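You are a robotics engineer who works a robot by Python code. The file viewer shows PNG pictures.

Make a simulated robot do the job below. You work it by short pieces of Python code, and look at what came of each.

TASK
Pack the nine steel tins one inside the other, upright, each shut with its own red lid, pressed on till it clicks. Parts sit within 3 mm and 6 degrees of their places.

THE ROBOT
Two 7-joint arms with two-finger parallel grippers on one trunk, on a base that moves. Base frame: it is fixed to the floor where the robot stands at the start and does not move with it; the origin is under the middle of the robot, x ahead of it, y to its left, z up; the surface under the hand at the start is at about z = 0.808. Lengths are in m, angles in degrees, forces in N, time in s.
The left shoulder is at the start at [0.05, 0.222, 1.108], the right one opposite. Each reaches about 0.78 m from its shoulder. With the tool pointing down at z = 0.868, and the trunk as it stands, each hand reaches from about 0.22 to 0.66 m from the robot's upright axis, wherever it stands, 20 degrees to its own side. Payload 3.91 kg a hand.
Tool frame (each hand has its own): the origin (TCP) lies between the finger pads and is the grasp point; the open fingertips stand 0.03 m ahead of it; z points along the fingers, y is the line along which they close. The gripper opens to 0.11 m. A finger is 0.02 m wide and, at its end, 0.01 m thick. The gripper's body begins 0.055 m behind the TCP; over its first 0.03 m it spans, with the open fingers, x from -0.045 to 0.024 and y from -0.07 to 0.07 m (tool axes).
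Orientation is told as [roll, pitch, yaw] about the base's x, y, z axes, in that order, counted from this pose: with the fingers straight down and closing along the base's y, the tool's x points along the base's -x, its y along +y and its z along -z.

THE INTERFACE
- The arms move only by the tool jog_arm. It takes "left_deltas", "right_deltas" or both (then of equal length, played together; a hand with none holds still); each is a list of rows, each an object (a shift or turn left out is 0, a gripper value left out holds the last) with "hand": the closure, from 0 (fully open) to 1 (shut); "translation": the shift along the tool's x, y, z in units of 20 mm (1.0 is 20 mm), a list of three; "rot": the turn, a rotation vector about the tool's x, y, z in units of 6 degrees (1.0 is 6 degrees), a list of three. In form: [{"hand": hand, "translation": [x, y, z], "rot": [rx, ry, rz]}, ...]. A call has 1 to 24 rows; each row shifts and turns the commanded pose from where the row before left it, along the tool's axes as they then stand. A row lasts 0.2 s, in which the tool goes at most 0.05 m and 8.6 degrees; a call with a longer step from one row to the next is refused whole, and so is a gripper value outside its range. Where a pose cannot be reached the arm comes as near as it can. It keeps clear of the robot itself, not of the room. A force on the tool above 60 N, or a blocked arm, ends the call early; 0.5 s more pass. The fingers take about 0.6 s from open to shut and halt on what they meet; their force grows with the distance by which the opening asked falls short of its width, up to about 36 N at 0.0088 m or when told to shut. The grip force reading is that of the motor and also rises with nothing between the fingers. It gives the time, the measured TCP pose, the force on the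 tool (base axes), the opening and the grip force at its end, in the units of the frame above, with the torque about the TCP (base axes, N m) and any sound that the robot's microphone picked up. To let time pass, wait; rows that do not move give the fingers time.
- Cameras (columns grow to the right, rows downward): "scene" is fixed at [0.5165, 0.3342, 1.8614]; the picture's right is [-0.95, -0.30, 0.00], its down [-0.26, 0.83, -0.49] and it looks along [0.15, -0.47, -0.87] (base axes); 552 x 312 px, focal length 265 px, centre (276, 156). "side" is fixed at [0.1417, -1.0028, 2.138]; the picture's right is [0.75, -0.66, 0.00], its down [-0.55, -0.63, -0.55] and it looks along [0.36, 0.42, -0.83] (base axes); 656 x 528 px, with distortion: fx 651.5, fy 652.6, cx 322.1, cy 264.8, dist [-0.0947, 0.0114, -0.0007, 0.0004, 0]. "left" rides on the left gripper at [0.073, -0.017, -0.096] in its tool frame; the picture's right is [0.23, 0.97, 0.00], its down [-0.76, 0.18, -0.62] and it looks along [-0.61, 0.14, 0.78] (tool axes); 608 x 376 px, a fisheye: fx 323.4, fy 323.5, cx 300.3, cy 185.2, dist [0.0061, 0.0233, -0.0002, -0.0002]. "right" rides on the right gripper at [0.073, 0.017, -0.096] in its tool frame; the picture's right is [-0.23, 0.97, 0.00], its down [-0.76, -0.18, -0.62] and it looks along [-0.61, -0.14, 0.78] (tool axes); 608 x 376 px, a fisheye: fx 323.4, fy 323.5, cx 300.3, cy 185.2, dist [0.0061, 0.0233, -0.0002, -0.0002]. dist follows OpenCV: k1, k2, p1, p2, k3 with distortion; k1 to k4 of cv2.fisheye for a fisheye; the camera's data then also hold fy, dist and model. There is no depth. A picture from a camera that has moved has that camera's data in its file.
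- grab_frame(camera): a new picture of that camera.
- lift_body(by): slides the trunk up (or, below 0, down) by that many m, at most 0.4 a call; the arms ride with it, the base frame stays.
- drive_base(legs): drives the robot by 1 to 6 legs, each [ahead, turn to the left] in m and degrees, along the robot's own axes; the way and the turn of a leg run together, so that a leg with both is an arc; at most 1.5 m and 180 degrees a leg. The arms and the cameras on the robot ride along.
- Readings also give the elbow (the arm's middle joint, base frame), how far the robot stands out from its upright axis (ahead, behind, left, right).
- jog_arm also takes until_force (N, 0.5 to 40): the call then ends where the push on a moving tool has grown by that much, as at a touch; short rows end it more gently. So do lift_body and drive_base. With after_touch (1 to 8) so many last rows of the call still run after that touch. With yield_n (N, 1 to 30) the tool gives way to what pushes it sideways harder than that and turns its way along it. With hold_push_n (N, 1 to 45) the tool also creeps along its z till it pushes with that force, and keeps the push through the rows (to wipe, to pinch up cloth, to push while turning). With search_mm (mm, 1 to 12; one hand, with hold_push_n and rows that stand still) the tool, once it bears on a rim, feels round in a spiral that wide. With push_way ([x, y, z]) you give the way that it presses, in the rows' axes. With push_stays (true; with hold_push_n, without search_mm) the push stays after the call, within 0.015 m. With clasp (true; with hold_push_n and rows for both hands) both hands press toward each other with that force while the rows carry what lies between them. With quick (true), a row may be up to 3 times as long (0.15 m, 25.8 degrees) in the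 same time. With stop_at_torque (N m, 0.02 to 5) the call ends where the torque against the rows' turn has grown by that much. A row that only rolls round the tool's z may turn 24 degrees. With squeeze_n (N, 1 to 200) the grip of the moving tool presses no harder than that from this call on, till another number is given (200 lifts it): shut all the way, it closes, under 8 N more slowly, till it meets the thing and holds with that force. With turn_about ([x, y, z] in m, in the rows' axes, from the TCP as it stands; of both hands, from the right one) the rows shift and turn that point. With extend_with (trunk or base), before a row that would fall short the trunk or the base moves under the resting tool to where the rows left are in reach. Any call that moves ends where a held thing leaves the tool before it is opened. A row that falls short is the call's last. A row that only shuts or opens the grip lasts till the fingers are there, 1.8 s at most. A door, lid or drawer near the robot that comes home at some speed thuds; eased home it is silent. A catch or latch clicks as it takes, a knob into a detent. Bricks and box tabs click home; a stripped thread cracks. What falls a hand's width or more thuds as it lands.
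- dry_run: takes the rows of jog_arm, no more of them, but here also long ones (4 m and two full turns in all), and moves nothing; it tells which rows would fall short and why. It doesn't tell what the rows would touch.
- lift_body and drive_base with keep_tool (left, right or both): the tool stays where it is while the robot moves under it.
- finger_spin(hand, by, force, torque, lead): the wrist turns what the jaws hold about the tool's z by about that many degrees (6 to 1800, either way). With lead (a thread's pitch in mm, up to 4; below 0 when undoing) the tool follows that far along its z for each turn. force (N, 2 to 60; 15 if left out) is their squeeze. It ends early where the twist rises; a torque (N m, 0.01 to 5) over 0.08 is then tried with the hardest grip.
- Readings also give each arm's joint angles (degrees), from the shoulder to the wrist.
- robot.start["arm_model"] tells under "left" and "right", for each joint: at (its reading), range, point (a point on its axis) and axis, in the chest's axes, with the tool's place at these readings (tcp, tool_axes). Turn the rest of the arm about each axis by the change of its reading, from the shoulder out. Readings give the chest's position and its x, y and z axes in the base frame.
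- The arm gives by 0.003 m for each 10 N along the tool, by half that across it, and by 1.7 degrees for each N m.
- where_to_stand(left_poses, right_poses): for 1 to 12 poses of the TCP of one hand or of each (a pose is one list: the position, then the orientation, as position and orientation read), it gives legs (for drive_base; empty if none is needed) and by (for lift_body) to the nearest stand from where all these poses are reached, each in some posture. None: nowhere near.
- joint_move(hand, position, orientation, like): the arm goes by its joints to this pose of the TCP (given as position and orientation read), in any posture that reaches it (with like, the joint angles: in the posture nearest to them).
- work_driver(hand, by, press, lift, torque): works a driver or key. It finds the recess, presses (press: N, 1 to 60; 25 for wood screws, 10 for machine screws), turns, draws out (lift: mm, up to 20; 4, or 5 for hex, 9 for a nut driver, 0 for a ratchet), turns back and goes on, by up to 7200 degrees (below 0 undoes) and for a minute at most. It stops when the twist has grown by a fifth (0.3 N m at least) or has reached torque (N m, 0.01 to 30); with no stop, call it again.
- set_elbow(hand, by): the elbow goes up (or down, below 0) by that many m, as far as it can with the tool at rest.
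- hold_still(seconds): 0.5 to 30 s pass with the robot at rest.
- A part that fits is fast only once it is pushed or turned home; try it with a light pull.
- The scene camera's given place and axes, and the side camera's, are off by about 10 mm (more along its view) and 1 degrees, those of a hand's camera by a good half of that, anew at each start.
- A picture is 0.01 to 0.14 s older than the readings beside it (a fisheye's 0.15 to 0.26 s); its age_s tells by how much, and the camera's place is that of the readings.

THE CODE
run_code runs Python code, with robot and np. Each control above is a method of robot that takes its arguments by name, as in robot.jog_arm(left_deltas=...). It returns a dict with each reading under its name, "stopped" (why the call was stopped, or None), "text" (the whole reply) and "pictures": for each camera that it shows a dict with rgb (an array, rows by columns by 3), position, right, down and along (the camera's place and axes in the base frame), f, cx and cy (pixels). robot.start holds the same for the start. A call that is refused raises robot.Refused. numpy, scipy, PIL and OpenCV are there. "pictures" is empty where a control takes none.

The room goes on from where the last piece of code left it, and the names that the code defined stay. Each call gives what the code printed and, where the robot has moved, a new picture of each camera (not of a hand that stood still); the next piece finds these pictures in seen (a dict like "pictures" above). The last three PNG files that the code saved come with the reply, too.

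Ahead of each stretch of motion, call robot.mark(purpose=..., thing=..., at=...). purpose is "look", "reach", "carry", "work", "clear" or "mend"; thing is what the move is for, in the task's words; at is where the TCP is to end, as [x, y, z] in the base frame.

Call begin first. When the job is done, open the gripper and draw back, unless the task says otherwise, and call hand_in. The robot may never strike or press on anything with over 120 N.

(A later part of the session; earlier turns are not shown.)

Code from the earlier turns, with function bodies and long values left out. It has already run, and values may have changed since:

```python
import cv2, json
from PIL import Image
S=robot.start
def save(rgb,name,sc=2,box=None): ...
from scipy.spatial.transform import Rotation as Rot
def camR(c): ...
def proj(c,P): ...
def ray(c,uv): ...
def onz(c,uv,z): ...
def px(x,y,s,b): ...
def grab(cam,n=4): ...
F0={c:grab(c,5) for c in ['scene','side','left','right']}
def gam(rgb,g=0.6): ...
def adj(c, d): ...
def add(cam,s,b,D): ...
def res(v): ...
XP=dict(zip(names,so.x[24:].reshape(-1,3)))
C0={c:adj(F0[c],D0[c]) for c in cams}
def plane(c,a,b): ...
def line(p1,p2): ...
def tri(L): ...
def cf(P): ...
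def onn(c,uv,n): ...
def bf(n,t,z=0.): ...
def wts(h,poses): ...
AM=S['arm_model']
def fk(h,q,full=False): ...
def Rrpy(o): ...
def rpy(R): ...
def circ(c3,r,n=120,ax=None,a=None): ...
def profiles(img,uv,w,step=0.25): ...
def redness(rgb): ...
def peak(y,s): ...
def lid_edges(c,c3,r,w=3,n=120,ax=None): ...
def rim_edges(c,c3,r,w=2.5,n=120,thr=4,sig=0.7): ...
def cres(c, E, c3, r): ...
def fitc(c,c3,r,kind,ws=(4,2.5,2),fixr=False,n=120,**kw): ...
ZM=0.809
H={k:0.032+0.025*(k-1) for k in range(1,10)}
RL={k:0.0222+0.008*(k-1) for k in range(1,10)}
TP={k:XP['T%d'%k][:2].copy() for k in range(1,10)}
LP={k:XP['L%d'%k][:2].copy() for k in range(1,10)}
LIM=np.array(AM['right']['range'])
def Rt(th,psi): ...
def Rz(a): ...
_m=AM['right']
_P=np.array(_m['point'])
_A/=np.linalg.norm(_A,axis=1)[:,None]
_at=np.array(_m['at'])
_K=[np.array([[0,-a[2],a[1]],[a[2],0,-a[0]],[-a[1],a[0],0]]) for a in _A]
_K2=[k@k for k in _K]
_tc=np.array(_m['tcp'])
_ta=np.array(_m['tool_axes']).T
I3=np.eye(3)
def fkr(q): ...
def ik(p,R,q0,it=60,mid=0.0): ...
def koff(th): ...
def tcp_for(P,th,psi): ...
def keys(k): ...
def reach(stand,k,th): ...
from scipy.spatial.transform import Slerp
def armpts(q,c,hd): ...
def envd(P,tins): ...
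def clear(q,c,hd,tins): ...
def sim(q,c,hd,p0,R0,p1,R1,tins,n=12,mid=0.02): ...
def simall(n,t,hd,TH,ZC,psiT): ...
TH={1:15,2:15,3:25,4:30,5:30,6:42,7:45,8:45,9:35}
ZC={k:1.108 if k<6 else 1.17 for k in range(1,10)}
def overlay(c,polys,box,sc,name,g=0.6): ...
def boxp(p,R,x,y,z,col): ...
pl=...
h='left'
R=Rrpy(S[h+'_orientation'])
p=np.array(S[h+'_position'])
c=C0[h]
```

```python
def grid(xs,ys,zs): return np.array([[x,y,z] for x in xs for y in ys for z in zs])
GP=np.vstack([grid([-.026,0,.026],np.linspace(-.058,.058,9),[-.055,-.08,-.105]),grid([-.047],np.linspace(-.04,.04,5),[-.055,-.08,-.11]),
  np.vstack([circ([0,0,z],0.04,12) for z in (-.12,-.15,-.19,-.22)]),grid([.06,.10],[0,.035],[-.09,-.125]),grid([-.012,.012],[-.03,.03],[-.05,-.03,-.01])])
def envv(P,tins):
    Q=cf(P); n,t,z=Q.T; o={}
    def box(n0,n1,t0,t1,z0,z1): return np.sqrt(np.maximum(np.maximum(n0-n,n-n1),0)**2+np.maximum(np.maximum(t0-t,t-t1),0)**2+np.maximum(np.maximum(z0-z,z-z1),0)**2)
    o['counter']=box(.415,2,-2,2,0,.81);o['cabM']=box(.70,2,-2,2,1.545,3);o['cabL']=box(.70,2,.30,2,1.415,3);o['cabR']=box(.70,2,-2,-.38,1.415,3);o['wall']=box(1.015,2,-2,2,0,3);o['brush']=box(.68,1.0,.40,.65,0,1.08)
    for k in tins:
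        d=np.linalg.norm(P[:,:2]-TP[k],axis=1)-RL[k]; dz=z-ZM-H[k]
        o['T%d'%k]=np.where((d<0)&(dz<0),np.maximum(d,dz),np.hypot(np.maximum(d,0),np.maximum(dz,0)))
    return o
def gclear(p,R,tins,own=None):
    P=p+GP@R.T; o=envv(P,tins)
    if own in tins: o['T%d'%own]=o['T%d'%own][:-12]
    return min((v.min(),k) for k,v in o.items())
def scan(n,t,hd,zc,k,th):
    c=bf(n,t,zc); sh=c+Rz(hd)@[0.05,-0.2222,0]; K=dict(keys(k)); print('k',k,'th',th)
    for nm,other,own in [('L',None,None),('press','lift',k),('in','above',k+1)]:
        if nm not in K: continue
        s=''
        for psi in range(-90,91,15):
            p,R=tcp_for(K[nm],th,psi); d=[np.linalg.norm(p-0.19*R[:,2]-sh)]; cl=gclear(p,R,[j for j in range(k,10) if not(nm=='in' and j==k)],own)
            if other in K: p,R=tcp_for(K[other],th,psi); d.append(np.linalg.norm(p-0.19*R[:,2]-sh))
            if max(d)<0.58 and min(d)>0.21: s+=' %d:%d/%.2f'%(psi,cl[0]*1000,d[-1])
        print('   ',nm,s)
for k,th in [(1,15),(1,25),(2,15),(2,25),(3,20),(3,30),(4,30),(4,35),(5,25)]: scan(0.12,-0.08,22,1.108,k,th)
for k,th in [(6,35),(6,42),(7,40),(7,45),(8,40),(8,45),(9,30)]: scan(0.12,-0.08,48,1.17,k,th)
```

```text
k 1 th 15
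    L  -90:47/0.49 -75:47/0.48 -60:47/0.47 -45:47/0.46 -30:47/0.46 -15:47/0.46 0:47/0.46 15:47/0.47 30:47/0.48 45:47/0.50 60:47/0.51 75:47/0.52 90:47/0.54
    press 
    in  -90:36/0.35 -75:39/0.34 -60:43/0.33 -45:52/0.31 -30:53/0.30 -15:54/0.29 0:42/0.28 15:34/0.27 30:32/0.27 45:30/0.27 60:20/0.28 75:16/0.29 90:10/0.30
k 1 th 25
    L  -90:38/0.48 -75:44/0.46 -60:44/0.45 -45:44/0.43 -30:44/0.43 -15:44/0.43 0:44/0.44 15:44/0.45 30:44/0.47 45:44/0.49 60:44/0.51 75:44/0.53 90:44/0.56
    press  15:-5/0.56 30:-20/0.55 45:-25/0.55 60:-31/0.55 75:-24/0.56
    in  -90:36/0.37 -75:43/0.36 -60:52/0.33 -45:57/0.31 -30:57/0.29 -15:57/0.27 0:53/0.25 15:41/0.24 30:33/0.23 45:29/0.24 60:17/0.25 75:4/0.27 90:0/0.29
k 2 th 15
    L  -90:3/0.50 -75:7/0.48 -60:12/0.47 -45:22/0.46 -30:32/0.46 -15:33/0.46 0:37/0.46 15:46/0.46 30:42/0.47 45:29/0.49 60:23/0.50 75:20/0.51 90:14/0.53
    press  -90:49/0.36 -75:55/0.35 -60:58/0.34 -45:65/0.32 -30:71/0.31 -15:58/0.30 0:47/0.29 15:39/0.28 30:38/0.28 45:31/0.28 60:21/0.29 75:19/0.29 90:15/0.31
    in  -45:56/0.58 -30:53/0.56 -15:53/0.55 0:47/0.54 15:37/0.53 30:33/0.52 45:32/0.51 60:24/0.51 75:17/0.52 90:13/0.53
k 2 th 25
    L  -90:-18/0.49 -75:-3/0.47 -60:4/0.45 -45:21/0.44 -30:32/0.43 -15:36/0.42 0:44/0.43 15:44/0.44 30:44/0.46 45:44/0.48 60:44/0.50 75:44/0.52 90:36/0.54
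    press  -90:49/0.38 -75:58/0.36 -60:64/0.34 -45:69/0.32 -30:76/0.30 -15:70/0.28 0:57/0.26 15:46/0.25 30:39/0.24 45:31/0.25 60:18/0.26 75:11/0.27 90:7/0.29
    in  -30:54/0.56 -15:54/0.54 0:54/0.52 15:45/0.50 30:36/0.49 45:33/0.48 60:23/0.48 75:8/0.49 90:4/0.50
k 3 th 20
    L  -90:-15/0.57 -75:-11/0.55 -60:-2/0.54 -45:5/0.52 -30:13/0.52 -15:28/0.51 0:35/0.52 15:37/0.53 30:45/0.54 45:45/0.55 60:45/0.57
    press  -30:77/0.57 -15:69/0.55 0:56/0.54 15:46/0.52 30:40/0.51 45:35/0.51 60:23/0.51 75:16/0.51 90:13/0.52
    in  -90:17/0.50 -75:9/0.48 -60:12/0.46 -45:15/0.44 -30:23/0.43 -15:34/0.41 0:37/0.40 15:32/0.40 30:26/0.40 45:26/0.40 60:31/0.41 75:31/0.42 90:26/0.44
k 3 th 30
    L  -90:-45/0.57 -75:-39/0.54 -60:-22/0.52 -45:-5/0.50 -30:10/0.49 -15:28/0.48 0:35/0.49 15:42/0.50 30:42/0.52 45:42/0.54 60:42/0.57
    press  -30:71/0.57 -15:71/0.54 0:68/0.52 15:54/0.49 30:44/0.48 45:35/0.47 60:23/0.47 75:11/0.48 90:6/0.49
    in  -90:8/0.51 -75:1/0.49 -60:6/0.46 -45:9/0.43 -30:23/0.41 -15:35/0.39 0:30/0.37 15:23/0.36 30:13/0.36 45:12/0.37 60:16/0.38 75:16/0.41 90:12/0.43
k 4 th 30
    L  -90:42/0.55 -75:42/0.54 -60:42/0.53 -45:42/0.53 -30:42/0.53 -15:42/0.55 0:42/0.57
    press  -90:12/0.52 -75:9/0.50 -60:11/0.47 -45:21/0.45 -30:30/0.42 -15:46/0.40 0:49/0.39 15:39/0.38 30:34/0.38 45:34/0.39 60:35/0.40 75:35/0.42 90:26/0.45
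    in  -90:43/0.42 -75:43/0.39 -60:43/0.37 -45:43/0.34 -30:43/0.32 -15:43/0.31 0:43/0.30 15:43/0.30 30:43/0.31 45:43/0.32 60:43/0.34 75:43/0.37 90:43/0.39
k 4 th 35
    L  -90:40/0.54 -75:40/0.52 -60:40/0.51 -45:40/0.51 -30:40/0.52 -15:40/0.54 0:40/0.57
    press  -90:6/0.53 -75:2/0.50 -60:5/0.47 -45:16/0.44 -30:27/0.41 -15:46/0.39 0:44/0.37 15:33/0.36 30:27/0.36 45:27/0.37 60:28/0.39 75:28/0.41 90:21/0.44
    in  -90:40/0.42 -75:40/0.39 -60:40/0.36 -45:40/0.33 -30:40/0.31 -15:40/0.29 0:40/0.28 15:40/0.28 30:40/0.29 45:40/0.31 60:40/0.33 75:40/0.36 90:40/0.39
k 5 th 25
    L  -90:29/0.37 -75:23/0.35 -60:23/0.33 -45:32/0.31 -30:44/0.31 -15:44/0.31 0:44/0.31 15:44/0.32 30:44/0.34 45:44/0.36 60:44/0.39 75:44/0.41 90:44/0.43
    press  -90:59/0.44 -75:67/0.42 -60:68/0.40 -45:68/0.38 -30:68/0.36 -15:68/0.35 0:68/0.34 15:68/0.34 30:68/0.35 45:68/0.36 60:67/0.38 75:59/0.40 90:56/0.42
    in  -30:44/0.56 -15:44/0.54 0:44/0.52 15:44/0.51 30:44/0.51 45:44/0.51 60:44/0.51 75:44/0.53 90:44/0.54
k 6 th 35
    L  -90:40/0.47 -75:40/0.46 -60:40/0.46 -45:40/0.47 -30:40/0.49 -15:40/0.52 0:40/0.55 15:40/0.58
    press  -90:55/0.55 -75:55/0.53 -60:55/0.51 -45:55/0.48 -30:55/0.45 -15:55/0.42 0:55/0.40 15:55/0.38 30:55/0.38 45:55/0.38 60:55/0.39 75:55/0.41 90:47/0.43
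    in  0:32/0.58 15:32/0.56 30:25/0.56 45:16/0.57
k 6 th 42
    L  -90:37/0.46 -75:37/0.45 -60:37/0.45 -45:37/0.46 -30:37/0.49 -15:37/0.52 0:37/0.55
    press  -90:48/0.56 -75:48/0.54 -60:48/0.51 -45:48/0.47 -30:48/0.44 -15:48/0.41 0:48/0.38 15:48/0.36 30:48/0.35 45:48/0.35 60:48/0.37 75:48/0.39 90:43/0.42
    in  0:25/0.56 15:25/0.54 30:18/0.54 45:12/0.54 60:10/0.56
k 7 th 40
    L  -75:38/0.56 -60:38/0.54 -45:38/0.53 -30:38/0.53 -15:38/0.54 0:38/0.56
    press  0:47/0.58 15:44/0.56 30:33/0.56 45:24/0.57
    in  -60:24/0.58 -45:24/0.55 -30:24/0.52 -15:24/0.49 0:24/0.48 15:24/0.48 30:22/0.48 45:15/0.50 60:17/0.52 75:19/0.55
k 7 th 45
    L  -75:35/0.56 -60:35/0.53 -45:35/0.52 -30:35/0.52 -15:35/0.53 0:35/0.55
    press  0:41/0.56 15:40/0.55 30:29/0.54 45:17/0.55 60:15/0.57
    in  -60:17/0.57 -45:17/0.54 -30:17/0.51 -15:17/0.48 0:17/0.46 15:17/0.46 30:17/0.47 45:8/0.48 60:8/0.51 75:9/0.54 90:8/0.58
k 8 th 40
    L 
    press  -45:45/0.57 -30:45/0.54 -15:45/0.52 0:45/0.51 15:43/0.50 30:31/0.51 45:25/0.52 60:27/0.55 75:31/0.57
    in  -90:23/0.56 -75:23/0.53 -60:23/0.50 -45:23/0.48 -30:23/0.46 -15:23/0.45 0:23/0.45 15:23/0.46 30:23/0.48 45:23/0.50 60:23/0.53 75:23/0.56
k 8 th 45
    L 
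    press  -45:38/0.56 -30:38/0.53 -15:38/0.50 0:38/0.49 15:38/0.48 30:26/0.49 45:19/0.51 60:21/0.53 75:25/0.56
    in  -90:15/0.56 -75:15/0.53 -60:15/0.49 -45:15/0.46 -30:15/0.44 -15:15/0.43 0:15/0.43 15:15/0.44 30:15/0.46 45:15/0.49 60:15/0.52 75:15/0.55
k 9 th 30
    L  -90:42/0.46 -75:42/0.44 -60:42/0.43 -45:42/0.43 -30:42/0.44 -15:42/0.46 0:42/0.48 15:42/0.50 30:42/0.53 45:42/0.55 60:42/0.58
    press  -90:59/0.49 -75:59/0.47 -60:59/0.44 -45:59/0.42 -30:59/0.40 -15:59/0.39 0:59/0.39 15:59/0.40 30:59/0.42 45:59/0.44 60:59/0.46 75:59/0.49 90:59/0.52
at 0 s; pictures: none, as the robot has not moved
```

```python
K=dict(keys(1))
for th in [0,5,10,15,20,25,30,35]:
    print(th,' '.join('%d:%d'%(psi,gclear(*tcp_for(K['press'],th,psi),list(range(1,10)),1)[0]*1000) for psi in range(-60,121,10)))
for tb,hd in [(-0.08,48),(-0.08,60),(-0.03,35),(-0.03,48),(0.0,25),(0.0,35)]:
    print('stand',tb,hd)
    for k,th in [(1,20),(1,25)]: scan(0.12,tb,hd,1.108,k,th)
```

```text
0 -60:0 -50:0 -40:0 -30:-2 -20:0 -10:3 0:3 10:-1 20:-2 30:0 40:0 50:0 60:4 70:7 80:13 90:13 100:9 110:2 120:0
5 -60:4 -50:5 -40:3 -30:0 -20:0 -10:3 0:2 10:-2 20:-6 30:-5 40:-5 50:-7 60:-3 70:3 80:5 90:5 100:0 110:-5 120:-7
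10 -60:12 -50:12 -40:8 -30:3 -20:1 -10:2 0:2 10:-2 20:-8 30:-10 40:-10 50:-13 60:-11 70:-4 80:-1 90:-2 100:-6 110:-12 120:-13
15 -60:20 -50:19 -40:13 -30:7 -20:3 -10:2 0:2 10:-1 20:-9 30:-15 40:-14 50:-19 60:-18 70:-12 80:-9 90:-9 100:-14 110:-19 120:-18
20 -60:28 -50:22 -40:19 -30:11 -20:6 -10:3 0:2 10:-2 20:-9 30:-18 40:-20 50:-24 60:-25 70:-18 80:-16 90:-16 100:-21 110:-26 120:-22
25 -60:24 -50:17 -40:15 -30:15 -20:9 -10:4 0:2 10:-1 20:-10 30:-20 40:-25 50:-28 60:-31 70:-25 80:-22 90:-23 100:-27 110:-31 120:-25
30 -60:19 -50:13 -40:9 -30:9 -20:9 -10:6 0:2 10:-2 20:-9 30:-21 40:-30 50:-31 60:-37 70:-31 80:-28 90:-29 100:-33 110:-37 120:-31
35 -60:14 -50:10 -40:2 -30:2 -20:2 -10:2 0:2 10:-2 20:-10 30:-21 40:-33 50:-35 60:-42 70:-36 80:-33 90:-34 100:-39 110:-41 120:-36
stand -0.08 48
k 1 th 20
    L  -90:45/0.45 -75:45/0.44 -60:45/0.43 -45:45/0.42 -30:45/0.42 -15:45/0.43 0:45/0.44 15:45/0.45 30:45/0.47 45:45/0.49 60:45/0.50 75:45/0.52 90:45/0.54
    press  -75:28/0.57 -60:28/0.56 -45:21/0.54 -30:11/0.52 -15:4/0.50 0:2/0.49 15:-5/0.48 30:-18/0.47 45:-20/0.47 60:-25/0.47 75:-17/0.48 90:-16/0.49
    in  -90:36/0.26 -75:41/0.25 -60:47/0.23 -45:58/0.21
k 1 th 25
    L  -90:38/0.45 -75:44/0.43 -60:44/0.41 -45:44/0.41 -30:44/0.41 -15:44/0.41 0:44/0.43 15:44/0.44 30:44/0.46 45:44/0.49 60:44/0.51 75:44/0.53 90:44/0.55
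    press  -60:24/0.56 -45:15/0.54 -30:15/0.52 -15:6/0.50 0:2/0.48 15:-5/0.46 30:-20/0.45 45:-25/0.45 60:-31/0.45 75:-24/0.46 90:-23/0.48
    in  -90:36/0.27 -75:43/0.25 -60:52/0.23
stand -0.08 60
k 1 th 20
    L  -90:45/0.46 -75:45/0.45 -60:45/0.44 -45:45/0.43 -30:45/0.44 -15:45/0.44 0:45/0.45 15:45/0.47 30:45/0.49 45:45/0.50 60:45/0.52 75:45/0.54 90:45/0.55
    press  -90:25/0.54 -75:28/0.53 -60:28/0.51 -45:21/0.49 -30:11/0.48 -15:4/0.46 0:2/0.44 15:-5/0.43 30:-18/0.42 45:-20/0.42 60:-25/0.43 75:-17/0.43 90:-16/0.45
    in  -90:36/0.22
k 1 th 25
    L  -90:38/0.45 -75:44/0.44 -60:44/0.42 -45:44/0.42 -30:44/0.42 -15:44/0.43 0:44/0.44 15:44/0.46 30:44/0.48 45:44/0.51 60:44/0.53 75:44/0.55 90:44/0.57
    press  -90:16/0.55 -75:28/0.54 -60:24/0.52 -45:15/0.50 -30:15/0.47 -15:6/0.45 0:2/0.43 15:-5/0.42 30:-20/0.41 45:-25/0.40 60:-31/0.41 75:-24/0.42 90:-23/0.44
    in  -90:36/0.23 -75:43/0.21
stand -0.03 35
k 1 th 20
    L  -90:45/0.47 -75:45/0.46 -60:45/0.45 -45:45/0.44 -30:45/0.44 -15:45/0.45 0:45/0.46 15:45/0.47 30:45/0.49 45:45/0.50 60:45/0.52 75:45/0.54 90:45/0.55
    press  -60:28/0.56 -45:21/0.55 -30:11/0.53 -15:4/0.51 0:2/0.50 15:-5/0.48 30:-18/0.48 45:-20/0.47 60:-25/0.48 75:-17/0.49 90:-16/0.50
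    in  -90:36/0.27 -75:41/0.26 -60:47/0.24 -45:58/0.22 90:4/0.23
k 1 th 25
    L  -90:38/0.47 -75:44/0.45 -60:44/0.43 -45:44/0.43 -30:44/0.43 -15:44/0.43 0:44/0.44 15:44/0.46 30:44/0.48 45:44/0.51 60:44/0.53 75:44/0.55 90:44/0.57
    press  -60:24/0.57 -45:15/0.55 -30:15/0.53 -15:6/0.50 0:2/0.48 15:-5/0.47 30:-20/0.46 45:-25/0.46 60:-31/0.46 75:-24/0.47 90:-23/0.49
    in  -90:36/0.28 -75:43/0.26 -60:52/0.24 -45:57/0.22 90:0/0.23
stand -0.03 48
k 1 th 20
    L  -90:45/0.47 -75:45/0.46 -60:45/0.45 -45:45/0.44 -30:45/0.45 -15:45/0.45 0:45/0.46 15:45/0.48 30:45/0.50 45:45/0.51 60:45/0.53 75:45/0.55 90:45/0.56
    press  -90:25/0.54 -75:28/0.53 -60:28/0.51 -45:21/0.50 -30:11/0.48 -15:4/0.46 0:2/0.44 15:-5/0.43 30:-18/0.43 45:-20/0.42 60:-25/0.43 75:-17/0.44 90:-16/0.45
    in  -90:36/0.23
k 1 th 25
    L  -90:38/0.46 -75:44/0.45 -60:44/0.43 -45:44/0.43 -30:44/0.43 -15:44/0.44 0:44/0.45 15:44/0.47 30:44/0.49 45:44/0.52 60:44/0.54 75:44/0.56 90:44/0.58
    press  -90:16/0.56 -75:28/0.54 -60:24/0.52 -45:15/0.50 -30:15/0.47 -15:6/0.45 0:2/0.43 15:-5/0.42 30:-20/0.41 45:-25/0.41 60:-31/0.41 75:-24/0.43 90:-23/0.44
    in  -90:36/0.23 -75:43/0.21
stand 0.0 25
k 1 th 20
    L  -90:45/0.49 -75:45/0.48 -60:45/0.47 -45:45/0.46 -30:45/0.46 -15:45/0.47 0:45/0.47 15:45/0.49 30:45/0.50 45:45/0.52 60:45/0.54 75:45/0.56 90:45/0.57
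    press  -45:21/0.56 -30:11/0.54 -15:4/0.52 0:2/0.51 15:-5/0.50 30:-18/0.49 45:-20/0.49 60:-25/0.50 75:-17/0.50 90:-16/0.52
    in  -90:36/0.29 -75:41/0.28 -60:47/0.26 -45:58/0.24 -30:59/0.22 60:18/0.22 75:10/0.23 90:4/0.25
k 1 th 25
    L  -90:38/0.49 -75:44/0.47 -60:44/0.46 -45:44/0.45 -30:44/0.45 -15:44/0.45 0:44/0.46 15:44/0.48 30:44/0.50 45:44/0.52 60:44/0.55 75:44/0.57
    press  -45:15/0.56 -30:15/0.54 -15:6/0.52 0:2/0.50 15:-5/0.48 30:-20/0.47 45:-25/0.47 60:-31/0.48 75:-24/0.49 90:-23/0.51
    in  -90:36/0.30 -75:43/0.28 -60:52/0.26 -45:57/0.24 -30:57/0.21 75:4/0.23 90:0/0.25
stand 0.0 35
k 1 th 20
    L  -90:45/0.48 -75:45/0.47 -60:45/0.46 -45:45/0.45 -30:45/0.45 -15:45/0.46 0:45/0.47 15:45/0.49 30:45/0.50 45:45/0.52 60:45/0.54 75:45/0.56 90:45/0.57
    press  -90:25/0.57 -75:28/0.56 -60:28/0.54 -45:21/0.52 -30:11/0.50 -15:4/0.48 0:2/0.47 15:-5/0.46 30:-18/0.45 45:-20/0.45 60:-25/0.46 75:-17/0.47 90:-16/0.48
    in  -90:36/0.25 -75:41/0.24 -60:47/0.22 90:4/0.22
k 1 th 25
    L  -90:38/0.48 -75:44/0.46 -60:44/0.45 -45:44/0.44 -30:44/0.44 -15:44/0.45 0:44/0.46 15:44/0.48 30:44/0.50 45:44/0.52 60:44/0.54 75:44/0.57
    press  -75:28/0.56 -60:24/0.54 -45:15/0.52 -30:15/0.50 -15:6/0.48 0:2/0.46 15:-5/0.44 30:-20/0.44 45:-25/0.43 60:-31/0.44 75:-24/0.45 90:-23/0.47
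    in  -90:36/0.26 -75:43/0.24 -60:52/0.22 90:0/0.22
at 0 s; pictures: none, as the robot has not moved
```

```python
_,R00,pts0,ax0=fkr(np.zeros(7)); print(ax0.round(2))
SH=np.array([0.05,-0.2222,0]); U0=np.array([0.02,0,-0.2976]); V0=np.array([-0.02,0,-0.288]); R00=np.diag([-1.,1,-1])
sg=np.sign(ax0[np.arange(7),[1,0,2,1,2,1,2]])
q4s=np.linspace(0,160,321); d4=np.linalg.norm(U0+Rot.from_euler('y',(sg[3]*q4s)[:,None],degrees=True).apply(V0),axis=1); i0=np.argmax(d4)
PH=np.radians(np.arange(-180,180,4.))
import warnings; warnings.filterwarnings('ignore')
def wrap(a): return (a+180)%360-180
def allik(p,R):
    w=p-0.19*R[:,2]-SH; d=np.linalg.norm(w)
    if d>d4[i0] or d<d4[-1]: return None
    q4=np.interp(-d,-d4[i0:],q4s[i0:]); R4=Rot.from_euler('y',sg[3]*q4,degrees=True); w0=U0+R4.apply(V0)
    ax=np.cross(w0,w); Rr=Rot.from_rotvec(ax/np.linalg.norm(ax)*np.arccos(np.clip(w0@w/d/np.linalg.norm(w0),-1,1)))
    Ru=Rot.from_rotvec(PH[:,None]*w/d)*Rr; e=Ru.as_euler('YXZ',degrees=True)
    f=((Ru*R4).inv()*Rot.from_matrix(R@R00.T)).as_euler('ZYZ',degrees=True); el=SH+Ru.apply(U0); Q=[]
    for ee in (e,np.c_[e[:,0]+180,180-e[:,1],e[:,2]+180]):
        for ff in (f,np.c_[f[:,0]+180,-f[:,1],f[:,2]+180]):
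            Q.append(wrap(np.c_[ee*sg[:3],np.full(len(e),q4),ff*sg[4:]]))
    Q=np.array(Q); M=np.minimum(Q-LIM[:,0],LIM[:,1]-Q); M[...,3]=np.minimum(144-q4,q4-22)
    return Q,M.min(-1),el
q=np.array(S['right_joint angles']); Q,M,el=allik(*fkr(q)[:2]); j=np.unravel_index(np.abs(Q-q).sum(-1).argmin(),M.shape); print(Q[j],q,j)
def best(p,R,c,hd,br=(0,1,2,3)):
    o=allik(Rz(hd).T@(p-c),Rz(hd).T@R)
    if o is None: return -99,None
    Q,M,el=o; M=np.where((Q[...,5]>0)&(el[None,:,2]+c[2]>0.98),M,-99)
    j=np.unravel_index(M.argmax(),M.shape); return M[j],Q[j]
def sitebest(c,hd,k,th,nm,other,own):
    K=dict(keys(k)); b=(-99,None,None)
    for psi in range(-90,61,15):
        p,R=tcp_for(K[nm],th,psi)
        if gclear(p,R,[j for j in range(k,10) if not(nm=='in' and j==k)],own)[0]<0.015: continue
        m,q=best(p,R,c,hd)
        if other in K: m=min(m,best(*tcp_for(K[other],th,psi),c,hd)[0])
        if m>b[0]: b=(m,psi,q)
    return b
def kbest(tb,hd,zc,k,ths):
    c=bf(0.12,tb,zc); o=[]
    for th in ths:
        r=[sitebest(c,hd,k,th,*a) for a in [('L',None,None),('press','lift',k),('in','above',k+1)][:2 if k==9 else 3]]
        o.append((int(min(x[0] for x in r)),th,[(int(x[0]),x[1]) for x in r]))
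    return max(o)
import time
THS={1:[20],2:[15,25],3:[20,28],4:[28,35],5:[15,25],6:[35,42],7:[40,45],8:[40,45],9:[25]}
t0=time.time()
for tb,hd in [(-0.12,55),(-0.09,48),(-0.05,40)]:
    print(tb,hd)
    for k in range(1,10): print('  ',k,kbest(tb,hd,1.108 if k<6 else 1.16,k,THS[k]))
print(time.time()-t0)
```

```text
[[ 0. -1.  0.]
 [-1.  0. -0.]
 [ 0. -0. -1.]
 [-0. -1.  0.]
 [ 0. -0. -1.]
 [-0. -1.  0.]
 [ 0. -0. -1.]]
[  -6.6036  132.4486   37.911    97.2932  -42.4301  105.765  -148.3713] [  -8.   131.3   40.3   97.3  -43.4  106.8 -147.2] (np.int64(3), np.int64(17))
-0.12 55
   1 (10, 20, [(49, 15), (24, -45), (10, -90)])
   2 (9, 25, [(44, 30), (9, -90), (37, 60)])
   3 (22, 20, [(44, -15), (36, 60), (22, -45)])
   4 (13, 28, [(29, -60), (18, -30), (13, -90)])
   5 (12, 25, [(24, 30), (12, -90), (30, 60)])
   6 (24, 42, [(34, -15), (24, 60), (30, 30)])
   7 (26, 45, [(42, -15), (26, 30), (39, 30)])
   8 (4, 45, [(4, -45), (36, 45), (30, 30)])
   9 (40, 25, [(48, 0), (40, 30)])
-0.09 48
   1 (9, 20, [(47, -90), (24, -45), (9, -90)])
   2 (7, 25, [(40, 0), (7, -90), (37, 45)])
   3 (22, 20, [(45, -15), (38, 60), (22, -45)])
   4 (12, 28, [(27, -60), (18, -30), (12, -90)])
   5 (12, 15, [(27, 30), (12, 60), (24, 45)])
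   6 (25, 42, [(36, -15), (25, 60), (29, 30)])
   7 (24, 45, [(40, -15), (24, 30), (36, 30)])
   8 (-6, 45, [(-6, -45), (32, 45), (33, 30)])
   9 (41, 25, [(46, 0), (41, 45)])
-0.05 40
   1 (6, 20, [(48, -75), (25, -45), (6, -90)])
   2 (5, 25, [(42, -15), (5, -90), (37, 30)])
   3 (22, 20, [(45, -15), (40, 60), (22, -30)])
   4 (13, 28, [(17, -60), (19, -30), (13, -75)])
   5 (14, 15, [(30, 30), (14, 60), (27, 45)])
   6 (26, 42, [(40, -15), (26, 60), (28, 30)])
   7 (23, 45, [(38, -30), (23, 30), (38, 30)])
   8 (-99, 45, [(-99, None), (35, 45), (35, 30)])
   9 (43, 25, [(43, 15), (43, 45)])
4.240586280822754
at 0 s; pictures: none, as the robot has not moved
```

```python
def kb(nb,tb,hd,zc,k,ths):
    c=bf(nb,tb,zc); o=[]
    for th in ths:
        r=[sitebest(c,hd,k,th,*a) for a in [('L',None,None),('press','lift',k),('in','above',k+1)][:2 if k==9 else 3]]
        o.append((int(min(x[0] for x in r)),th))
    return max(o)
THS={1:[20],2:[15,25],3:[20,30,38],4:[28,35,42],5:[15,25],6:[35,42],7:[40,45],8:[40,45],9:[25]}
t0=time.time()
for nb,tb,hd,zc in [(0,0,50,1.108),(0,0,65,1.108),(.06,-.1,55,1.108),(.06,-.14,70,1.108),(.12,-.12,55,1.16),(.12,-.14,65,1.18),(.12,-.14,65,1.108),(.12,-.14,25,1.108),(.12,-.14,35,1.108),(.12,-.14,45,1.108),(.12,-.14,55,1.108),(.12,-.14,90,1.108),(.12,-.14,105,1.108),(.12,-.17,60,1.12)]:
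    print(nb,tb,hd,zc,[kb(nb,tb,hd,zc,k,THS[k]) for k in range(1,10)])
print(time.time()-t0)
```

```text
0 0 50 1.108 [(17, 20), (18, 15), (16, 38), (-99, 42), (30, 25), (-99, 42), (-99, 45), (-99, 45), (11, 25)]
0 0 65 1.108 [(-5, 20), (14, 25), (-2, 38), (-99, 42), (31, 15), (-99, 42), (-99, 45), (-99, 45), (-99, 25)]
0.06 -0.1 55 1.108 [(8, 20), (8, 15), (31, 20), (19, 42), (23, 15), (-99, 42), (-99, 45), (-99, 45), (43, 25)]
0.06 -0.14 70 1.108 [(13, 20), (15, 25), (29, 20), (11, 42), (25, 25), (2, 42), (-99, 45), (-99, 45), (48, 25)]
0.12 -0.12 55 1.16 [(10, 20), (12, 25), (26, 20), (13, 35), (13, 15), (24, 42), (26, 45), (4, 45), (40, 25)]
0.12 -0.14 65 1.18 [(7, 20), (9, 25), (22, 20), (16, 35), (13, 25), (25, 35), (36, 45), (-99, 45), (46, 25)]
0.12 -0.14 65 1.108 [(6, 20), (8, 25), (21, 20), (13, 35), (13, 25), (21, 42), (21, 45), (10, 45), (41, 25)]
0.12 -0.14 25 1.108 [(-99, 20), (24, 25), (32, 38), (19, 28), (21, 25), (-99, 42), (-99, 45), (-99, 45), (38, 25)]
0.12 -0.14 35 1.108 [(-99, 20), (17, 15), (35, 20), (16, 28), (19, 15), (-99, 42), (-99, 45), (5, 45), (34, 25)]
0.12 -0.14 45 1.108 [(-99, 20), (11, 15), (27, 20), (14, 28), (13, 15), (-99, 42), (-99, 45), (26, 45), (39, 25)]
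0.12 -0.14 55 1.108 [(11, 20), (9, 25), (24, 20), (11, 28), (11, 15), (9, 42), (-5, 45), (24, 45), (37, 25)]
0.12 -0.14 90 1.108 [(-3, 20), (-1, 25), (24, 20), (-99, 42), (17, 15), (16, 42), (23, 45), (-99, 45), (33, 25)]
0.12 -0.14 105 1.108 [(0, 20), (0, 25), (15, 30), (-99, 42), (22, 15), (0, 42), (-99, 45), (-99, 45), (3, 25)]
0.12 -0.17 60 1.12 [(5, 20), (10, 25), (25, 20), (12, 42), (13, 25), (9, 42), (-3, 45), (27, 45), (39, 25)]
25.70867896080017
at 0 s; pictures: none, as the robot has not moved
```

```python
def torows(p,R,poses,hands=None):
    rows=[]
    for i,(p1,R1) in enumerate(poses):
        r={'translation':[float(x) for x in R.T@(p1-p)/0.02],'rot':[float(x) for x in np.degrees(Rot.from_matrix(R.T@R1).as_rotvec())/6]}
        if hands is not None and hands[i] is not None: r['hand']=float(hands[i])
        rows.append(r); p,R=p1,R1
    return rows
pr=np.array(S['right_position']); Rr=Rrpy(S['right_orientation'])
def virt(stand,poses):
    nb,tb,hd,zc=stand; c=bf(nb,tb,zc); c0=np.array(S['chest position'])
    P=[(pr,Rr@Rz(95)),(pr,Rr@Rz(190))]+[(Rz(hd).T@(p-c)+c0,Rz(hd).T@R) for p,R in poses]
    return robot.dry_run(right_deltas=torows(pr,Rr,P))['text']
def seq(k,th,psL,ps1,ps2):
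    K=dict(keys(k)); up=lambda z:np.array([0,0,z]); zt=max(K['press'][2]+0.05,1.0)
    o=[tcp_for(K['L']+up(.08),th,psL),tcp_for(K['L'],th,psL),tcp_for(np.r_[K['L'][:2],zt],th,psL),tcp_for(np.r_[K['press'][:2],zt],th,ps1),tcp_for(K['press'],th,ps1)]
    if k<9: o+=[tcp_for(K['lift'],th,ps1),tcp_for(K['above'],th,ps2),tcp_for(K['in'],th,ps2)]
    return o
st=(0.12,-0.125,55,1.108)
for a in [(1,20,-45,-50,-75),(2,20,-20,-75,0),(3,22,-10,0,-15),(4,30,-55,-20,-70),(5,20,-20,-70,15),(6,40,-45,25,20),(7,45,-30,25,15),(8,45,-45,15,0),(9,30,-30,0,0)]:
    print(a,virt(st,seq(*a)))
```

```text
(1, 20, -45, -50, -75) right hand would fall short: row 6, 7, 8, 9, 10 (row 6: joint 1, 2 at its end (1 is at the shoulder); short by 0.056 m and 0.0 degrees; another posture of the arm reaches the last pose; with extend_with the robot looks for a place from which the rows are in reach)
(2, 20, -20, -75, 0) right hand would fall short: row 7, 10 (row 7: joint 2, 7 at its end (1 is at the shoulder); short by 0.046 m and 0.0 degrees; another posture of the arm reaches the last pose; with extend_with the robot looks for a place from which the rows are in reach)
(3, 22, -10, 0, -15) every row is in reach
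(4, 30, -55, -20, -70) right hand would fall short: row 3, 4, 5 (row 3: joint 2, 6 at its end (1 is at the shoulder); short by 0.328 m and 44.0 degrees; another posture of the arm reaches the last pose; with extend_with the robot looks for a place from which the rows are in reach)
(5, 20, -20, -70, 15) right hand would fall short: row 3, 4, 5 (row 3: joint 2, 6 at its end (1 is at the shoulder); short by 0.065 m and 9.0 degrees; another posture of the arm reaches the last pose; with extend_with the robot looks for a place from which the rows are in reach)
(6, 40, -45, 25, 20) right hand would fall short: row 3, 4, 5, 6, 7 (row 3: joint 2, 6 at its end (1 is at the shoulder); short by 0.403 m and 53.0 degrees; another posture of the arm reaches the last pose; with extend_with the robot looks for a place from which the rows are in reach)
(7, 45, -30, 25, 15) every row is in reach
(8, 45, -45, 15, 0) right hand would fall short: row 10 (row 10: joint 1, 6 at its end (1 is at the shoulder); short by 0.246 m and 0.0 degrees; another posture of the arm reaches the last pose; with extend_with the robot looks for a place from which the rows are in reach)
(9, 30, -30, 0, 0) right hand would fall short: row 3, 4, 5 (row 3: joint 2, 6 at its end (1 is at the shoulder); short by 0.206 m and 26.0 degrees; another posture of the arm reaches the last pose; with extend_with the robot looks for a place from which the rows are in reach)
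at 0 s; pictures: scene, side
```

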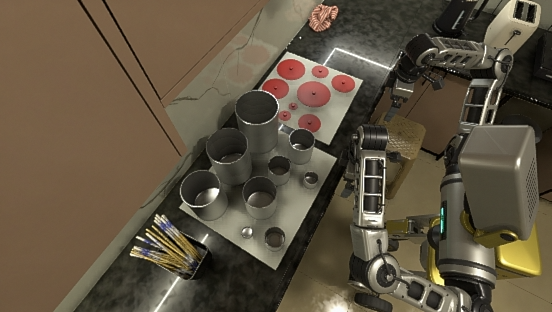

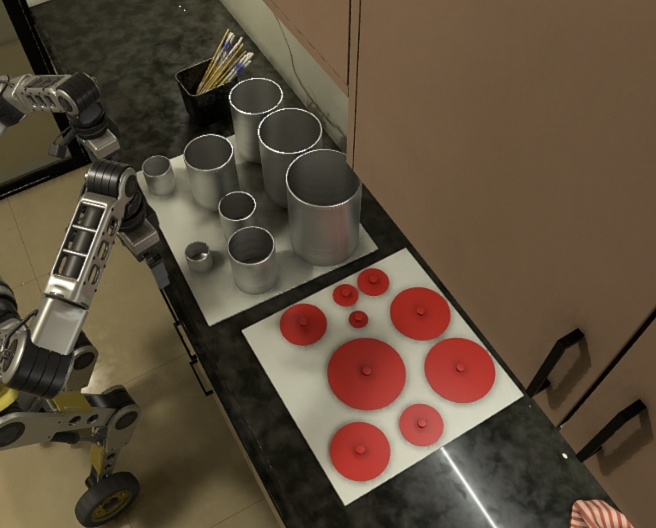

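```python
def best(p,R,c,hd,br=None):
    o=allik(Rz(hd).T@(p-c),Rz(hd).T@R)
    if o is None: return -99,None
    Q,M,el=o; M=np.minimum(M,90-Q[...,1])
    M=np.where((Q[...,5]>0)&(el[None,:,2]+c[2]>0.95)&(Q[...,0]<135)&(Q[...,4]<0),M,-99)
    j=np.unravel_index(M.argmax(),M.shape); return M[j],Q[j]
THS={1:[20],2:[15,25],3:[20,30,38],4:[28,35,42],5:[20,30,40],6:[35,42],7:[40,45],8:[40,45],9:[30,40]}
t0=time.time()
for nb,tb,hd,zc in [(0,0,40,1.108),(0,0,50,1.108),(0.05,0,35,1.14),(.08,0.04,20,1.14),(.12,.0,20,1.14),(.12,.06,10,1.14),(.12,-.04,30,1.14),(.12,-.12,55,1.16),(.12,-.12,10,1.14),(.12,-.12,25,1.14),(.12,-.12,40,1.14),(.12,-.12,25,1.22),(.12,-.12,40,1.22),(.12,-.12,55,1.22),(.12,-.12,70,1.22)]:
    print(nb,tb,hd,zc,[kb(nb,tb,hd,zc,k,THS[k]) for k in range(1,10)])
print(time.time()-t0)
```

```text
0 0 40 1.108 [(11, 20), (15, 25), (15, 38), (-99, 42), (12, 40), (-99, 42), (-99, 45), (-99, 45), (23, 40)]
0 0 50 1.108 [(13, 20), (12, 25), (16, 38), (-99, 42), (5, 40), (-99, 42), (-99, 45), (-99, 45), (25, 40)]
0.05 0 35 1.14 [(11, 20), (11, 25), (19, 30), (-99, 42), (16, 40), (-99, 42), (-99, 45), (-99, 45), (24, 40)]
0.08 0.04 20 1.14 [(10, 20), (14, 15), (24, 30), (-99, 42), (15, 40), (-99, 42), (-99, 45), (-99, 45), (30, 30)]
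0.12 0.0 20 1.14 [(-5, 20), (12, 15), (28, 20), (21, 42), (15, 40), (-99, 42), (-99, 45), (-99, 45), (31, 30)]
0.12 0.06 10 1.14 [(6, 20), (13, 15), (29, 30), (-99, 42), (16, 40), (-99, 42), (-99, 45), (-99, 45), (35, 40)]
0.12 -0.04 30 1.14 [(2, 20), (8, 15), (24, 20), (15, 42), (14, 40), (0, 42), (-99, 45), (-99, 45), (23, 40)]
0.12 -0.12 55 1.16 [(10, 20), (12, 25), (15, 30), (9, 42), (7, 40), (20, 42), (19, 45), (4, 45), (26, 40)]
0.12 -0.12 10 1.14 [(-99, 20), (3, 25), (14, 38), (31, 28), (26, 40), (-99, 42), (-99, 45), (-99, 45), (40, 40)]
0.12 -0.12 25 1.14 [(-99, 20), (21, 15), (31, 30), (16, 35), (18, 20), (-99, 42), (-99, 45), (0, 45), (34, 40)]
0.12 -0.12 40 1.14 [(-99, 20), (12, 15), (25, 20), (10, 28), (10, 30), (-99, 42), (-99, 45), (16, 45), (22, 40)]
0.12 -0.12 25 1.22 [(-99, 20), (21, 25), (30, 30), (21, 28), (21, 20), (-99, 42), (-99, 45), (-99, 45), (35, 40)]
0.12 -0.12 40 1.22 [(-99, 20), (12, 15), (28, 20), (11, 28), (13, 20), (7, 42), (4, 45), (-6, 45), (31, 40)]
0.12 -0.12 55 1.22 [(11, 20), (13, 25), (19, 20), (8, 28), (10, 30), (24, 35), (19, 45), (-99, 45), (31, 40)]
0.12 -0.12 70 1.22 [(4, 20), (1, 25), (14, 20), (-2, 42), (9, 40), (18, 42), (20, 45), (-99, 45), (28, 40)]
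37.93418788909912
at 0 s; pictures: none, as the robot has not moved
```

```python
c0=np.array([0,0,1.108])
for pch,yaw in [((0.26,-0.44,1.10),-90),((0.26,-0.44,1.10),-75),((0.24,-0.48,1.10),-90),((0.24,-0.48,1.10),-75)]:
    m,q=best(np.array(pch),Rt(20,yaw),c0,0); print(pch,yaw,m,q)
pch=np.array([0.24,-0.48,1.10]); Rch=Rt(20,-80); m,qr=best(pch,Rch,c0,0); print(m,qr,rpy(Rch))
q0=np.array(S['right_joint angles'])
for s in np.linspace(0,1,11):
    q=q0+s*(qr-q0); p,R,pts,_=fkr(q); print(round(s,1),cf(p+c0),R[:,2].round(2),'el',cf(pts[3]+c0),'wr',cf(pts[5]+c0),clear(q,c0,0,range(1,10)))
```

```text
(0.26, -0.44, 1.1) -90 -9.018088885604698 [ 35.6245  99.0181  -1.6649 123.9198 -82.3067 123.7942 117.2133]
(0.26, -0.44, 1.1) -75 -7.9961130555522 [ 59.2596  97.3691 -21.7952 126.2023 -84.4564 122.9961 101.7393]
(0.24, -0.48, 1.1) -90 -12.00728349257389 [ 78.0271 100.2625 -41.4939 121.7806 -88.7177 127.0073 106.4132]
(0.24, -0.48, 1.1) -75 -11.102492866641967 [ 96.7266 101.1025 -56.5805 123.7066 -90.2989 125.8401  90.5925]
-12.208473049780991 [ 82.3078 102.2085 -44.8282 123.164  -88.7396 123.9417  95.8686] [  0.  20. 100.]
0.0 [ 0.3855 -0.2258  1.2172] [ 0. -0. -1.] el [ 0.1836 -0.4078  1.31  ] wr [ 0.3854 -0.2257  1.4072] (np.float64(0.2817595558604551), 'body', 'cabR')
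0.1 [ 0.3767 -0.2703  1.2163] [ 0.03 -0.06 -1.  ] el [ 0.1565 -0.4256  1.3013] wr [ 0.3686 -0.2601  1.4058] (np.float64(0.3025162109647329), 'fore', 'cabR')
0.2 [ 0.3653 -0.3106  1.2109] [ 0.04 -0.11 -0.99] el [ 0.1327 -0.442   1.2876] wr [ 0.3526 -0.2922  1.3995] (np.float64(0.2869715643736085), 'body', 'cabR')
0.3 [ 0.3529 -0.3454  1.2008] [ 0.05 -0.14 -0.99] el [ 0.113  -0.4567  1.2697] wr [ 0.3382 -0.3208  1.3886] (np.float64(0.28884043248562963), 'body', 'cabR')
0.4 [ 0.3414 -0.3739  1.1869] [ 0.05 -0.17 -0.98] el [ 0.0981 -0.4696  1.2489] wr [ 0.3262 -0.3445  1.374 ] (np.float64(0.31244612044365183), 'body', 'cabR')
0.5 [ 0.3322 -0.3958  1.1703] [ 0.04 -0.19 -0.98] el [ 0.0884 -0.4805  1.2262] wr [ 0.3173 -0.3625  1.3567] (np.float64(0.3215904784852751), 'cam', 'cabR')
0.6 [ 0.3262 -0.411   1.1525] [ 0.03 -0.21 -0.98] el [ 0.084  -0.4892  1.203 ] wr [ 0.3116 -0.3742  1.3383] (np.float64(0.31474765709797636), 'cam', 'cabR')
0.7 [ 0.3238 -0.4201  1.1352] [ 0.03 -0.23 -0.97] el [ 0.0847 -0.4958  1.1806] wr [ 0.3089 -0.3794  1.3202] (np.float64(0.32158317366264955), 'cam', 'cabR')
0.8 [ 0.3249 -0.4239  1.1199] [ 0.03 -0.25 -0.97] el [ 0.09   -0.5004  1.16  ] wr [ 0.3085 -0.3781  1.3036] (np.float64(0.3369091892444668), 'cam', 'cabR')
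0.9 [ 0.3291 -0.4231  1.1078] [ 0.04 -0.29 -0.96] el [ 0.0993 -0.503   1.1424] wr [ 0.3096 -0.371   1.2895] (np.float64(0.33282709080688755), 'body', 'counter')
1.0 [ 0.3355 -0.4189  1.1   ] [ 0.06 -0.34 -0.94] el [ 0.1117 -0.5039  1.1286] wr [ 0.3111 -0.3587  1.2785] (np.float64(0.32345607820604216), 'body', 'counter')
at 0 s; pictures: none, as the robot has not moved
```

```python
from scipy.interpolate import CubicSpline, PchipInterpolator
def W(n,t,z,psi): return np.r_[bf(n,t,z),psi]
def Wp(P,psi,dz=0): return np.r_[np.array(P)+[0,0,dz],psi]
def smooth(wps,rad=0.05,ds=0.002):
    # polyline with rounded corners; columns x,y,z,yaw(,tilt); returns dense samples
    wps=[np.array(w,float) for w in wps]; sc=np.r_[1,1,1,np.full(len(wps[0])-3,0.0058)]
    L=lambda a,b:max(np.linalg.norm((a-b)[:3]),np.linalg.norm((a-b)[3:])*0.0058,1e-6)
    out=[wps[0]]; cur=wps[0]
    def seg(a,b):
        n=max(1,int(L(a,b)/ds)); return [a+(b-a)*s for s in np.linspace(0,1,n+1)[1:]]
    for i in range(1,len(wps)-1):
        a,b,c=wps[i-1:i+2]; r=rad[i-1] if hasattr(rad,'__len__') else rad
        f0=min(r/L(a,b),0.5 if i>1 else 0.8); f1=min(r/L(b,c),0.5 if i<len(wps)-2 else 0.8)
        p0=b+(a-b)*f0; p1=b+(c-b)*f1; out+=seg(cur,p0); n=max(2,int(2*r/ds))
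        out+=[(1-s)**2*p0+2*s*(1-s)*b+s*s*p1 for s in np.linspace(0,1,n+1)[1:]]; cur=p1
    out+=seg(cur,wps[-1]); return np.array(out)
def plen(D): 
    d=np.diff(D,axis=0); return np.r_[0,np.cumsum(np.maximum(np.linalg.norm(d[:,:3],axis=1),np.linalg.norm(d[:,3:],axis=1)*0.0058))]
def resamp(D,step):
    s=plen(D); u=np.linspace(0,s[-1],int(np.ceil(s[-1]/step))+1); return np.array([np.interp(u,s,D[:,j]) for j in range(D.shape[1])]).T
def dp(poses,c,hd,q0=None,jump=22,zmin=0.93):
    prev=None; back=[]; QQ=[]
    for i,(p,R) in enumerate(poses):
        o=allik(Rz(hd).T@(p-c),Rz(hd).T@R)
        if o is None: return -99,i,None
        Q,M,el=o; M=np.where(el[None,:,2]+c[2]>zmin,M,-99); Q=Q.reshape(-1,7); M=M.ravel()
        keep=M>-15; Q=Q[keep]; M=M[keep]
        if len(M)==0: return -98,i,None
        if prev is None:
            V=M.copy(); C=-M
            if q0 is not None:
                d=np.abs(Q-q0).max(1); V=np.where(d<=max(d.min(),10),V,-97)
        else:
            d=np.abs(Q[:,None,:]-QQ[-1][None,:,:])[...,[0,1,2,4,5,6]].max(-1)
            A=np.where(d<jump,np.minimum(prev[None,:],M[:,None]),-97); Cc=prevC[None,:]+d**2*0.02-np.minimum(M,35)[:,None]
            b=(A*1000-Cc).argmax(1); V=A[np.arange(len(b)),b]; C=Cc[np.arange(len(b)),b]; back.append(b)
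        prev=V; prevC=C; QQ.append(Q)
    j=(prev*1000-prevC).argmax(); v=prev[j]; path=[QQ[-1][j]]
    for i in range(len(back)-1,-1,-1): j=back[i][j]; path.append(QQ[i][j])
    return v,None,np.array(path[::-1])
def poses_of(D,th): return [tcp_for(d[:3],th if len(d)<5 else d[4],d[3]) for d in D]
def path1(psL,ps1,ps2):
    K=dict(keys(1))
    return [Wp(K['L'],psL),Wp(K['L'],psL,.10),W(.64,-.20,.985,psL),W(.63,.15,1.005,ps1),Wp(K['press'],ps1,.15),Wp(K['press'],ps1),Wp(K['press'],ps1,.11),W(.53,.24,.955,ps1),Wp(K['above'],ps2,.02),Wp(K['in'],ps2)]
for nb,tb,hd,zc in [(0,0,30,1.108),(0,0,40,1.108),(0,0,50,1.108),(0,0,40,1.16),(0,0,50,1.16),(.06,0,35,1.16),(.1,0.03,25,1.16),(.12,-.12,55,1.2)]:
    for a in [(-40,-45,-45),(-25,-45,-20)]:
        D=resamp(smooth(path1(*a),0.03),0.025); v,i,qp=dp(poses_of(D,20),bf(nb,tb,zc),hd)
        print(nb,tb,hd,zc,a,round(v,1),i if i is None else cf(D[i,:3]),None if qp is None else (qp.min(0).round(),qp.max(0).round()))
```

```text
0 0 30 1.108 (-40, -45, -45) -99 [0.6344 0.264  0.9957] None
0 0 30 1.108 (-25, -45, -20) -99 [0.6344 0.264  0.9957] None
0 0 40 1.108 (-40, -45, -45) -4.7 None (array([ 84., -28.,  93.,  32.,  23.,  19., -30.]), array([147.,  54., 151., 131.,  88.,  80.,  74.]))
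0 0 40 1.108 (-25, -45, -20) 4.6 None (array([  46.,   16., -138.,   32., -120.,   51.,    8.]), array([157., 119., -64., 135., -63., 110., 127.]))
0 0 50 1.108 (-40, -45, -45) 1.3 None (array([105., -21.,  86.,  40.,  21.,  -4., -38.]), array([149.,  75., 146., 136.,  73.,  70.,  67.]))
0 0 50 1.108 (-25, -45, -20) 1.2 None (array([105., -21.,  84.,  39.,  22., -17., -58.]), array([161.,  78., 146., 140.,  79.,  70.,  67.]))
0 0 40 1.16 (-40, -45, -45) 4.5 None (array([  -4.,   16., -125.,   31., -126.,   46.,   24.]), array([123., 116., -11., 130., -60., 110., 135.]))
0 0 40 1.16 (-25, -45, -20) 5.1 None (array([  17.,   16., -127.,   31., -126.,   45.,    2.]), array([119., 118., -10., 135., -49., 110., 130.]))
0 0 50 1.16 (-40, -45, -45) 4.0 None (array([  19.,   39., -126.,   33., -118.,   62.,   19.]), array([138., 130., -36., 136., -87., 111., 138.]))
0 0 50 1.16 (-25, -45, -20) 4.2 None (array([  67.,   39., -126.,   30., -129.,   63.,   -2.]), array([142., 133., -64., 140., -87., 107., 134.]))
0.06 0 35 1.16 (-40, -45, -45) 6.3 None (array([  71.,   11., -139.,   44., -119.,   46.,   45.]), array([151., 116., -77., 138., -80., 107., 145.]))
0.06 0 35 1.16 (-25, -45, -20) 1.2 None (array([  27.,   11., -141.,   44., -129.,   42.,   25.]), array([128., 120., -18., 143., -79., 110., 139.]))
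0.1 0.03 25 1.16 (-40, -45, -45) 2.7 None (array([   7.,    4., -136.,   48.,   63., -112., -131.]), array([125., 115., -14., 140., 103., -46., -28.]))
0.1 0.03 25 1.16 (-25, -45, -20) -1.6 None (array([  24.,    4., -144.,   48., -128.,   42.,   29.]), array([126., 112., -56., 146., -77., 102., 142.]))
0.12 -0.12 55 1.2 (-40, -45, -45) -1.2 None (array([  14.,   20., -139.,   42.,   61., -116., -112.]), array([115., 141., -11., 142., 107.,  -9.,  -5.]))
0.12 -0.12 55 1.2 (-25, -45, -20) -3.8 None (array([  24.,   20., -145.,   42.,   47., -112., -140.]), array([113., 145., -35., 148., 117.,  -4., -24.]))
at 0 s; pictures: none, as the robot has not moved
```

```python
import os; print(os.cpu_count())
def rodr(a,ang):
    K=np.zeros(a.shape[:-1]+(3,3)); K[...,0,1]=-a[...,2];K[...,0,2]=a[...,1];K[...,1,0]=a[...,2];K[...,1,2]=-a[...,0];K[...,2,0]=-a[...,1];K[...,2,1]=a[...,0]
    return np.eye(3)+np.sin(ang)[...,None,None]*K+(1-np.cos(ang))[...,None,None]*(K@K)
PHI=np.radians(np.arange(-120,121,8.))
def fik(p,R):
    # p (N,3), R (N,3,3) in chest frame -> margins (N,phi,2 shoulder,2 wrist); phi=0 elbow up
    w=p-0.19*R[:,:,2]-SH; d=np.linalg.norm(w,axis=1); u=w/d[:,None]
    q4=np.interp(-d,-d4[i0:],q4s[i0:]); c4,s4=np.cos(np.radians(q4)),np.sin(np.radians(q4))
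    w0=U0+np.c_[c4*V0[0]-s4*V0[2],0*c4,s4*V0[0]+c4*V0[2]]; w0/=np.linalg.norm(w0,axis=1)[:,None]
    e0=np.c_[w0[:,2],0*c4,-w0[:,0]]   # elbow side (backward)
    up=np.array([0,0,1.])-u*u[:,2:3]; up/=np.linalg.norm(up,axis=1)[:,None]; rt=np.cross(u,up)
    e=np.cos(PHI)[None,:,None]*up[:,None]+np.sin(PHI)[None,:,None]*rt[:,None]; uu=np.broadcast_to(u[:,None],e.shape)
    Ru=np.stack([uu,e,np.cross(uu,e)],-1)@np.stack([w0,e0,np.cross(w0,e0)],-2)[:,None]
    a=np.degrees(np.arctan2(Ru[...,0,2],Ru[...,2,2])); b=np.degrees(np.arcsin(np.clip(-Ru[...,1,2],-1,1))); c=np.degrees(np.arctan2(Ru[...,1,0],Ru[...,1,1]))
    R4=np.zeros((len(d),3,3)); R4[:,0,0]=c4;R4[:,0,2]=-s4;R4[:,1,1]=1;R4[:,2,0]=s4;R4[:,2,2]=c4
    Wm=np.swapaxes(Ru@R4[:,None],-1,-2)@(R@R00)[:,None]
    f0=np.degrees(np.arctan2(Wm[...,1,2],Wm[...,0,2])); f1=np.degrees(np.arccos(np.clip(Wm[...,2,2],-1,1))); f2=np.degrees(np.arctan2(Wm[...,2,1],-Wm[...,2,0]))
    mg=lambda x,i:np.minimum(wrap(x)-LIM[i,0],LIM[i,1]-wrap(x))
    m4=np.where((d>d4[i0])|(d<d4[-1]),-99,np.minimum(144-q4,q4-22))[:,None]
    sing=90-np.abs(b)+8
    ms=np.stack([np.minimum.reduce([mg(-a,0),mg(-b,1),mg(-c,2),sing]),np.minimum.reduce([mg(-a-180,0),mg(b-180,1),mg(-c-180,2),sing])],-1)
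    mw=np.stack([np.minimum.reduce([mg(-f0-180,4),mg(f1,5),mg(-f2-180,6)]),np.minimum.reduce([mg(-f0,4),mg(-f1,5),mg(-f2,6)])],-1)
    return np.minimum(np.minimum(ms[...,:,None],mw[...,None,:]),m4[...,None,None]),(Ru@U0)[...,2]
p,R=fkr(q0)[:2]; M,ez=fik(p[None],R[None]); print(M[0,:,1,0].round()); print(allik(p,R)[1][3].max())
PS=np.arange(-105,106,15.)
def kpath(k):
    K=dict(keys(k)); L=cf(K['L']); T=cf(K['press']); o=[]
    prevT=cf(np.r_[TP[k],ZM+H[k]+0.03])
    zt={1:.985,2:.965,3:.985,4:.965,5:.97}.get(k,T[2]+0.03)
    pts=[L,np.r_[L[:2],0.90]]
    if k<=6: pts+=[[.64,-.24,zt],[.62,-.12,zt]] if k!=5 else [[.65,-.27,zt]]
    else: pts+=[[.70,-.30,zt],[.65,-.12,zt]]+([[.68,.1,zt]] if k<9 else [])
    pts+=[np.r_[T[:2],max(zt,T[2]+.03)],T]
    if k<9:
        a=cf(K['lift']); b=cf(K['above']); i=cf(K['in'])
        if k==1: pts+=[np.r_[T[:2],.955],[.53,.22,.955],np.r_[b[:2],.93],i]
        elif k==3: pts+=[np.r_[T[:2],.96],[.51,.13,1.01],b,i]
        else: pts+=[a,b,i]
    return np.array([bf(*x) for x in pts])
PRE={}
def pre(k,th):
    if (k,th) not in PRE:
        P=kpath(k); D=resamp(np.c_[P,np.zeros(len(P))],0.07)[:,:3]; 
        D=np.vstack([np.linspace(P[i],P[i+1],int(np.linalg.norm(P[i+1]-P[i])/0.09)+2)[:-1] for i in range(len(P)-1)]+[P[-1:]])
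        pp=[];RR=[];ok=[]
        for x in D:
            for ps in PS:
                p,R=tcp_for(x,th,ps); pp.append(p);RR.append(R)
                o=envv(p+GP[:-12]@R.T,range(k+1,10)); ok.append(min(v.min() for v in o.values())>0.012)
        PRE[k,th]=(np.array(pp),np.array(RR),np.array(ok),len(D))
    return PRE[k,th]
from scipy.ndimage import maximum_filter
def score(k,th,nb,tb,hd,zc):
    pp,RR,ok,n=pre(k,th); Rb=Rz(hd); M,ez=fik((pp-bf(nb,tb,zc))@Rb,Rb.T@RR)
    M=np.where((ok[:,None]&(ez+zc>0.95))[...,None,None],M,-99).reshape(n,len(PS),len(PHI),2,2); V=M[0]
    for i in range(1,n): V=np.minimum(maximum_filter(V,size=(3,5,1,1),mode='nearest'),M[i])
    return V.max((0,1))
t0=time.time(); print(score(1,20,0,0,45,1.16),score(1,0,0.08,-0.1,60,1.16),time.time()-t0)
t0=time.time(); score(1,20,0,0,45,1.16); print(time.time()-t0)
```

```text
2
[-132. -129. -125. -123. -121. -120. -121. -122. -124. -127. -131. -135. -140. -145. -150. -156.  -28.  -22.  -16.  -11.   -5.    1.    7.   12.    8.    3.
   -2.   -6.  -11.  -17.  -22.]
11.252075433715675
[[  7.7984   7.7984]
 [-16.5261 -16.5261]] [[ 3.995   3.995 ]
 [-6.8827 -6.8827]] 0.8423993587493896
0.020894527435302734
at 0 s; pictures: none, as the robot has not moved
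```

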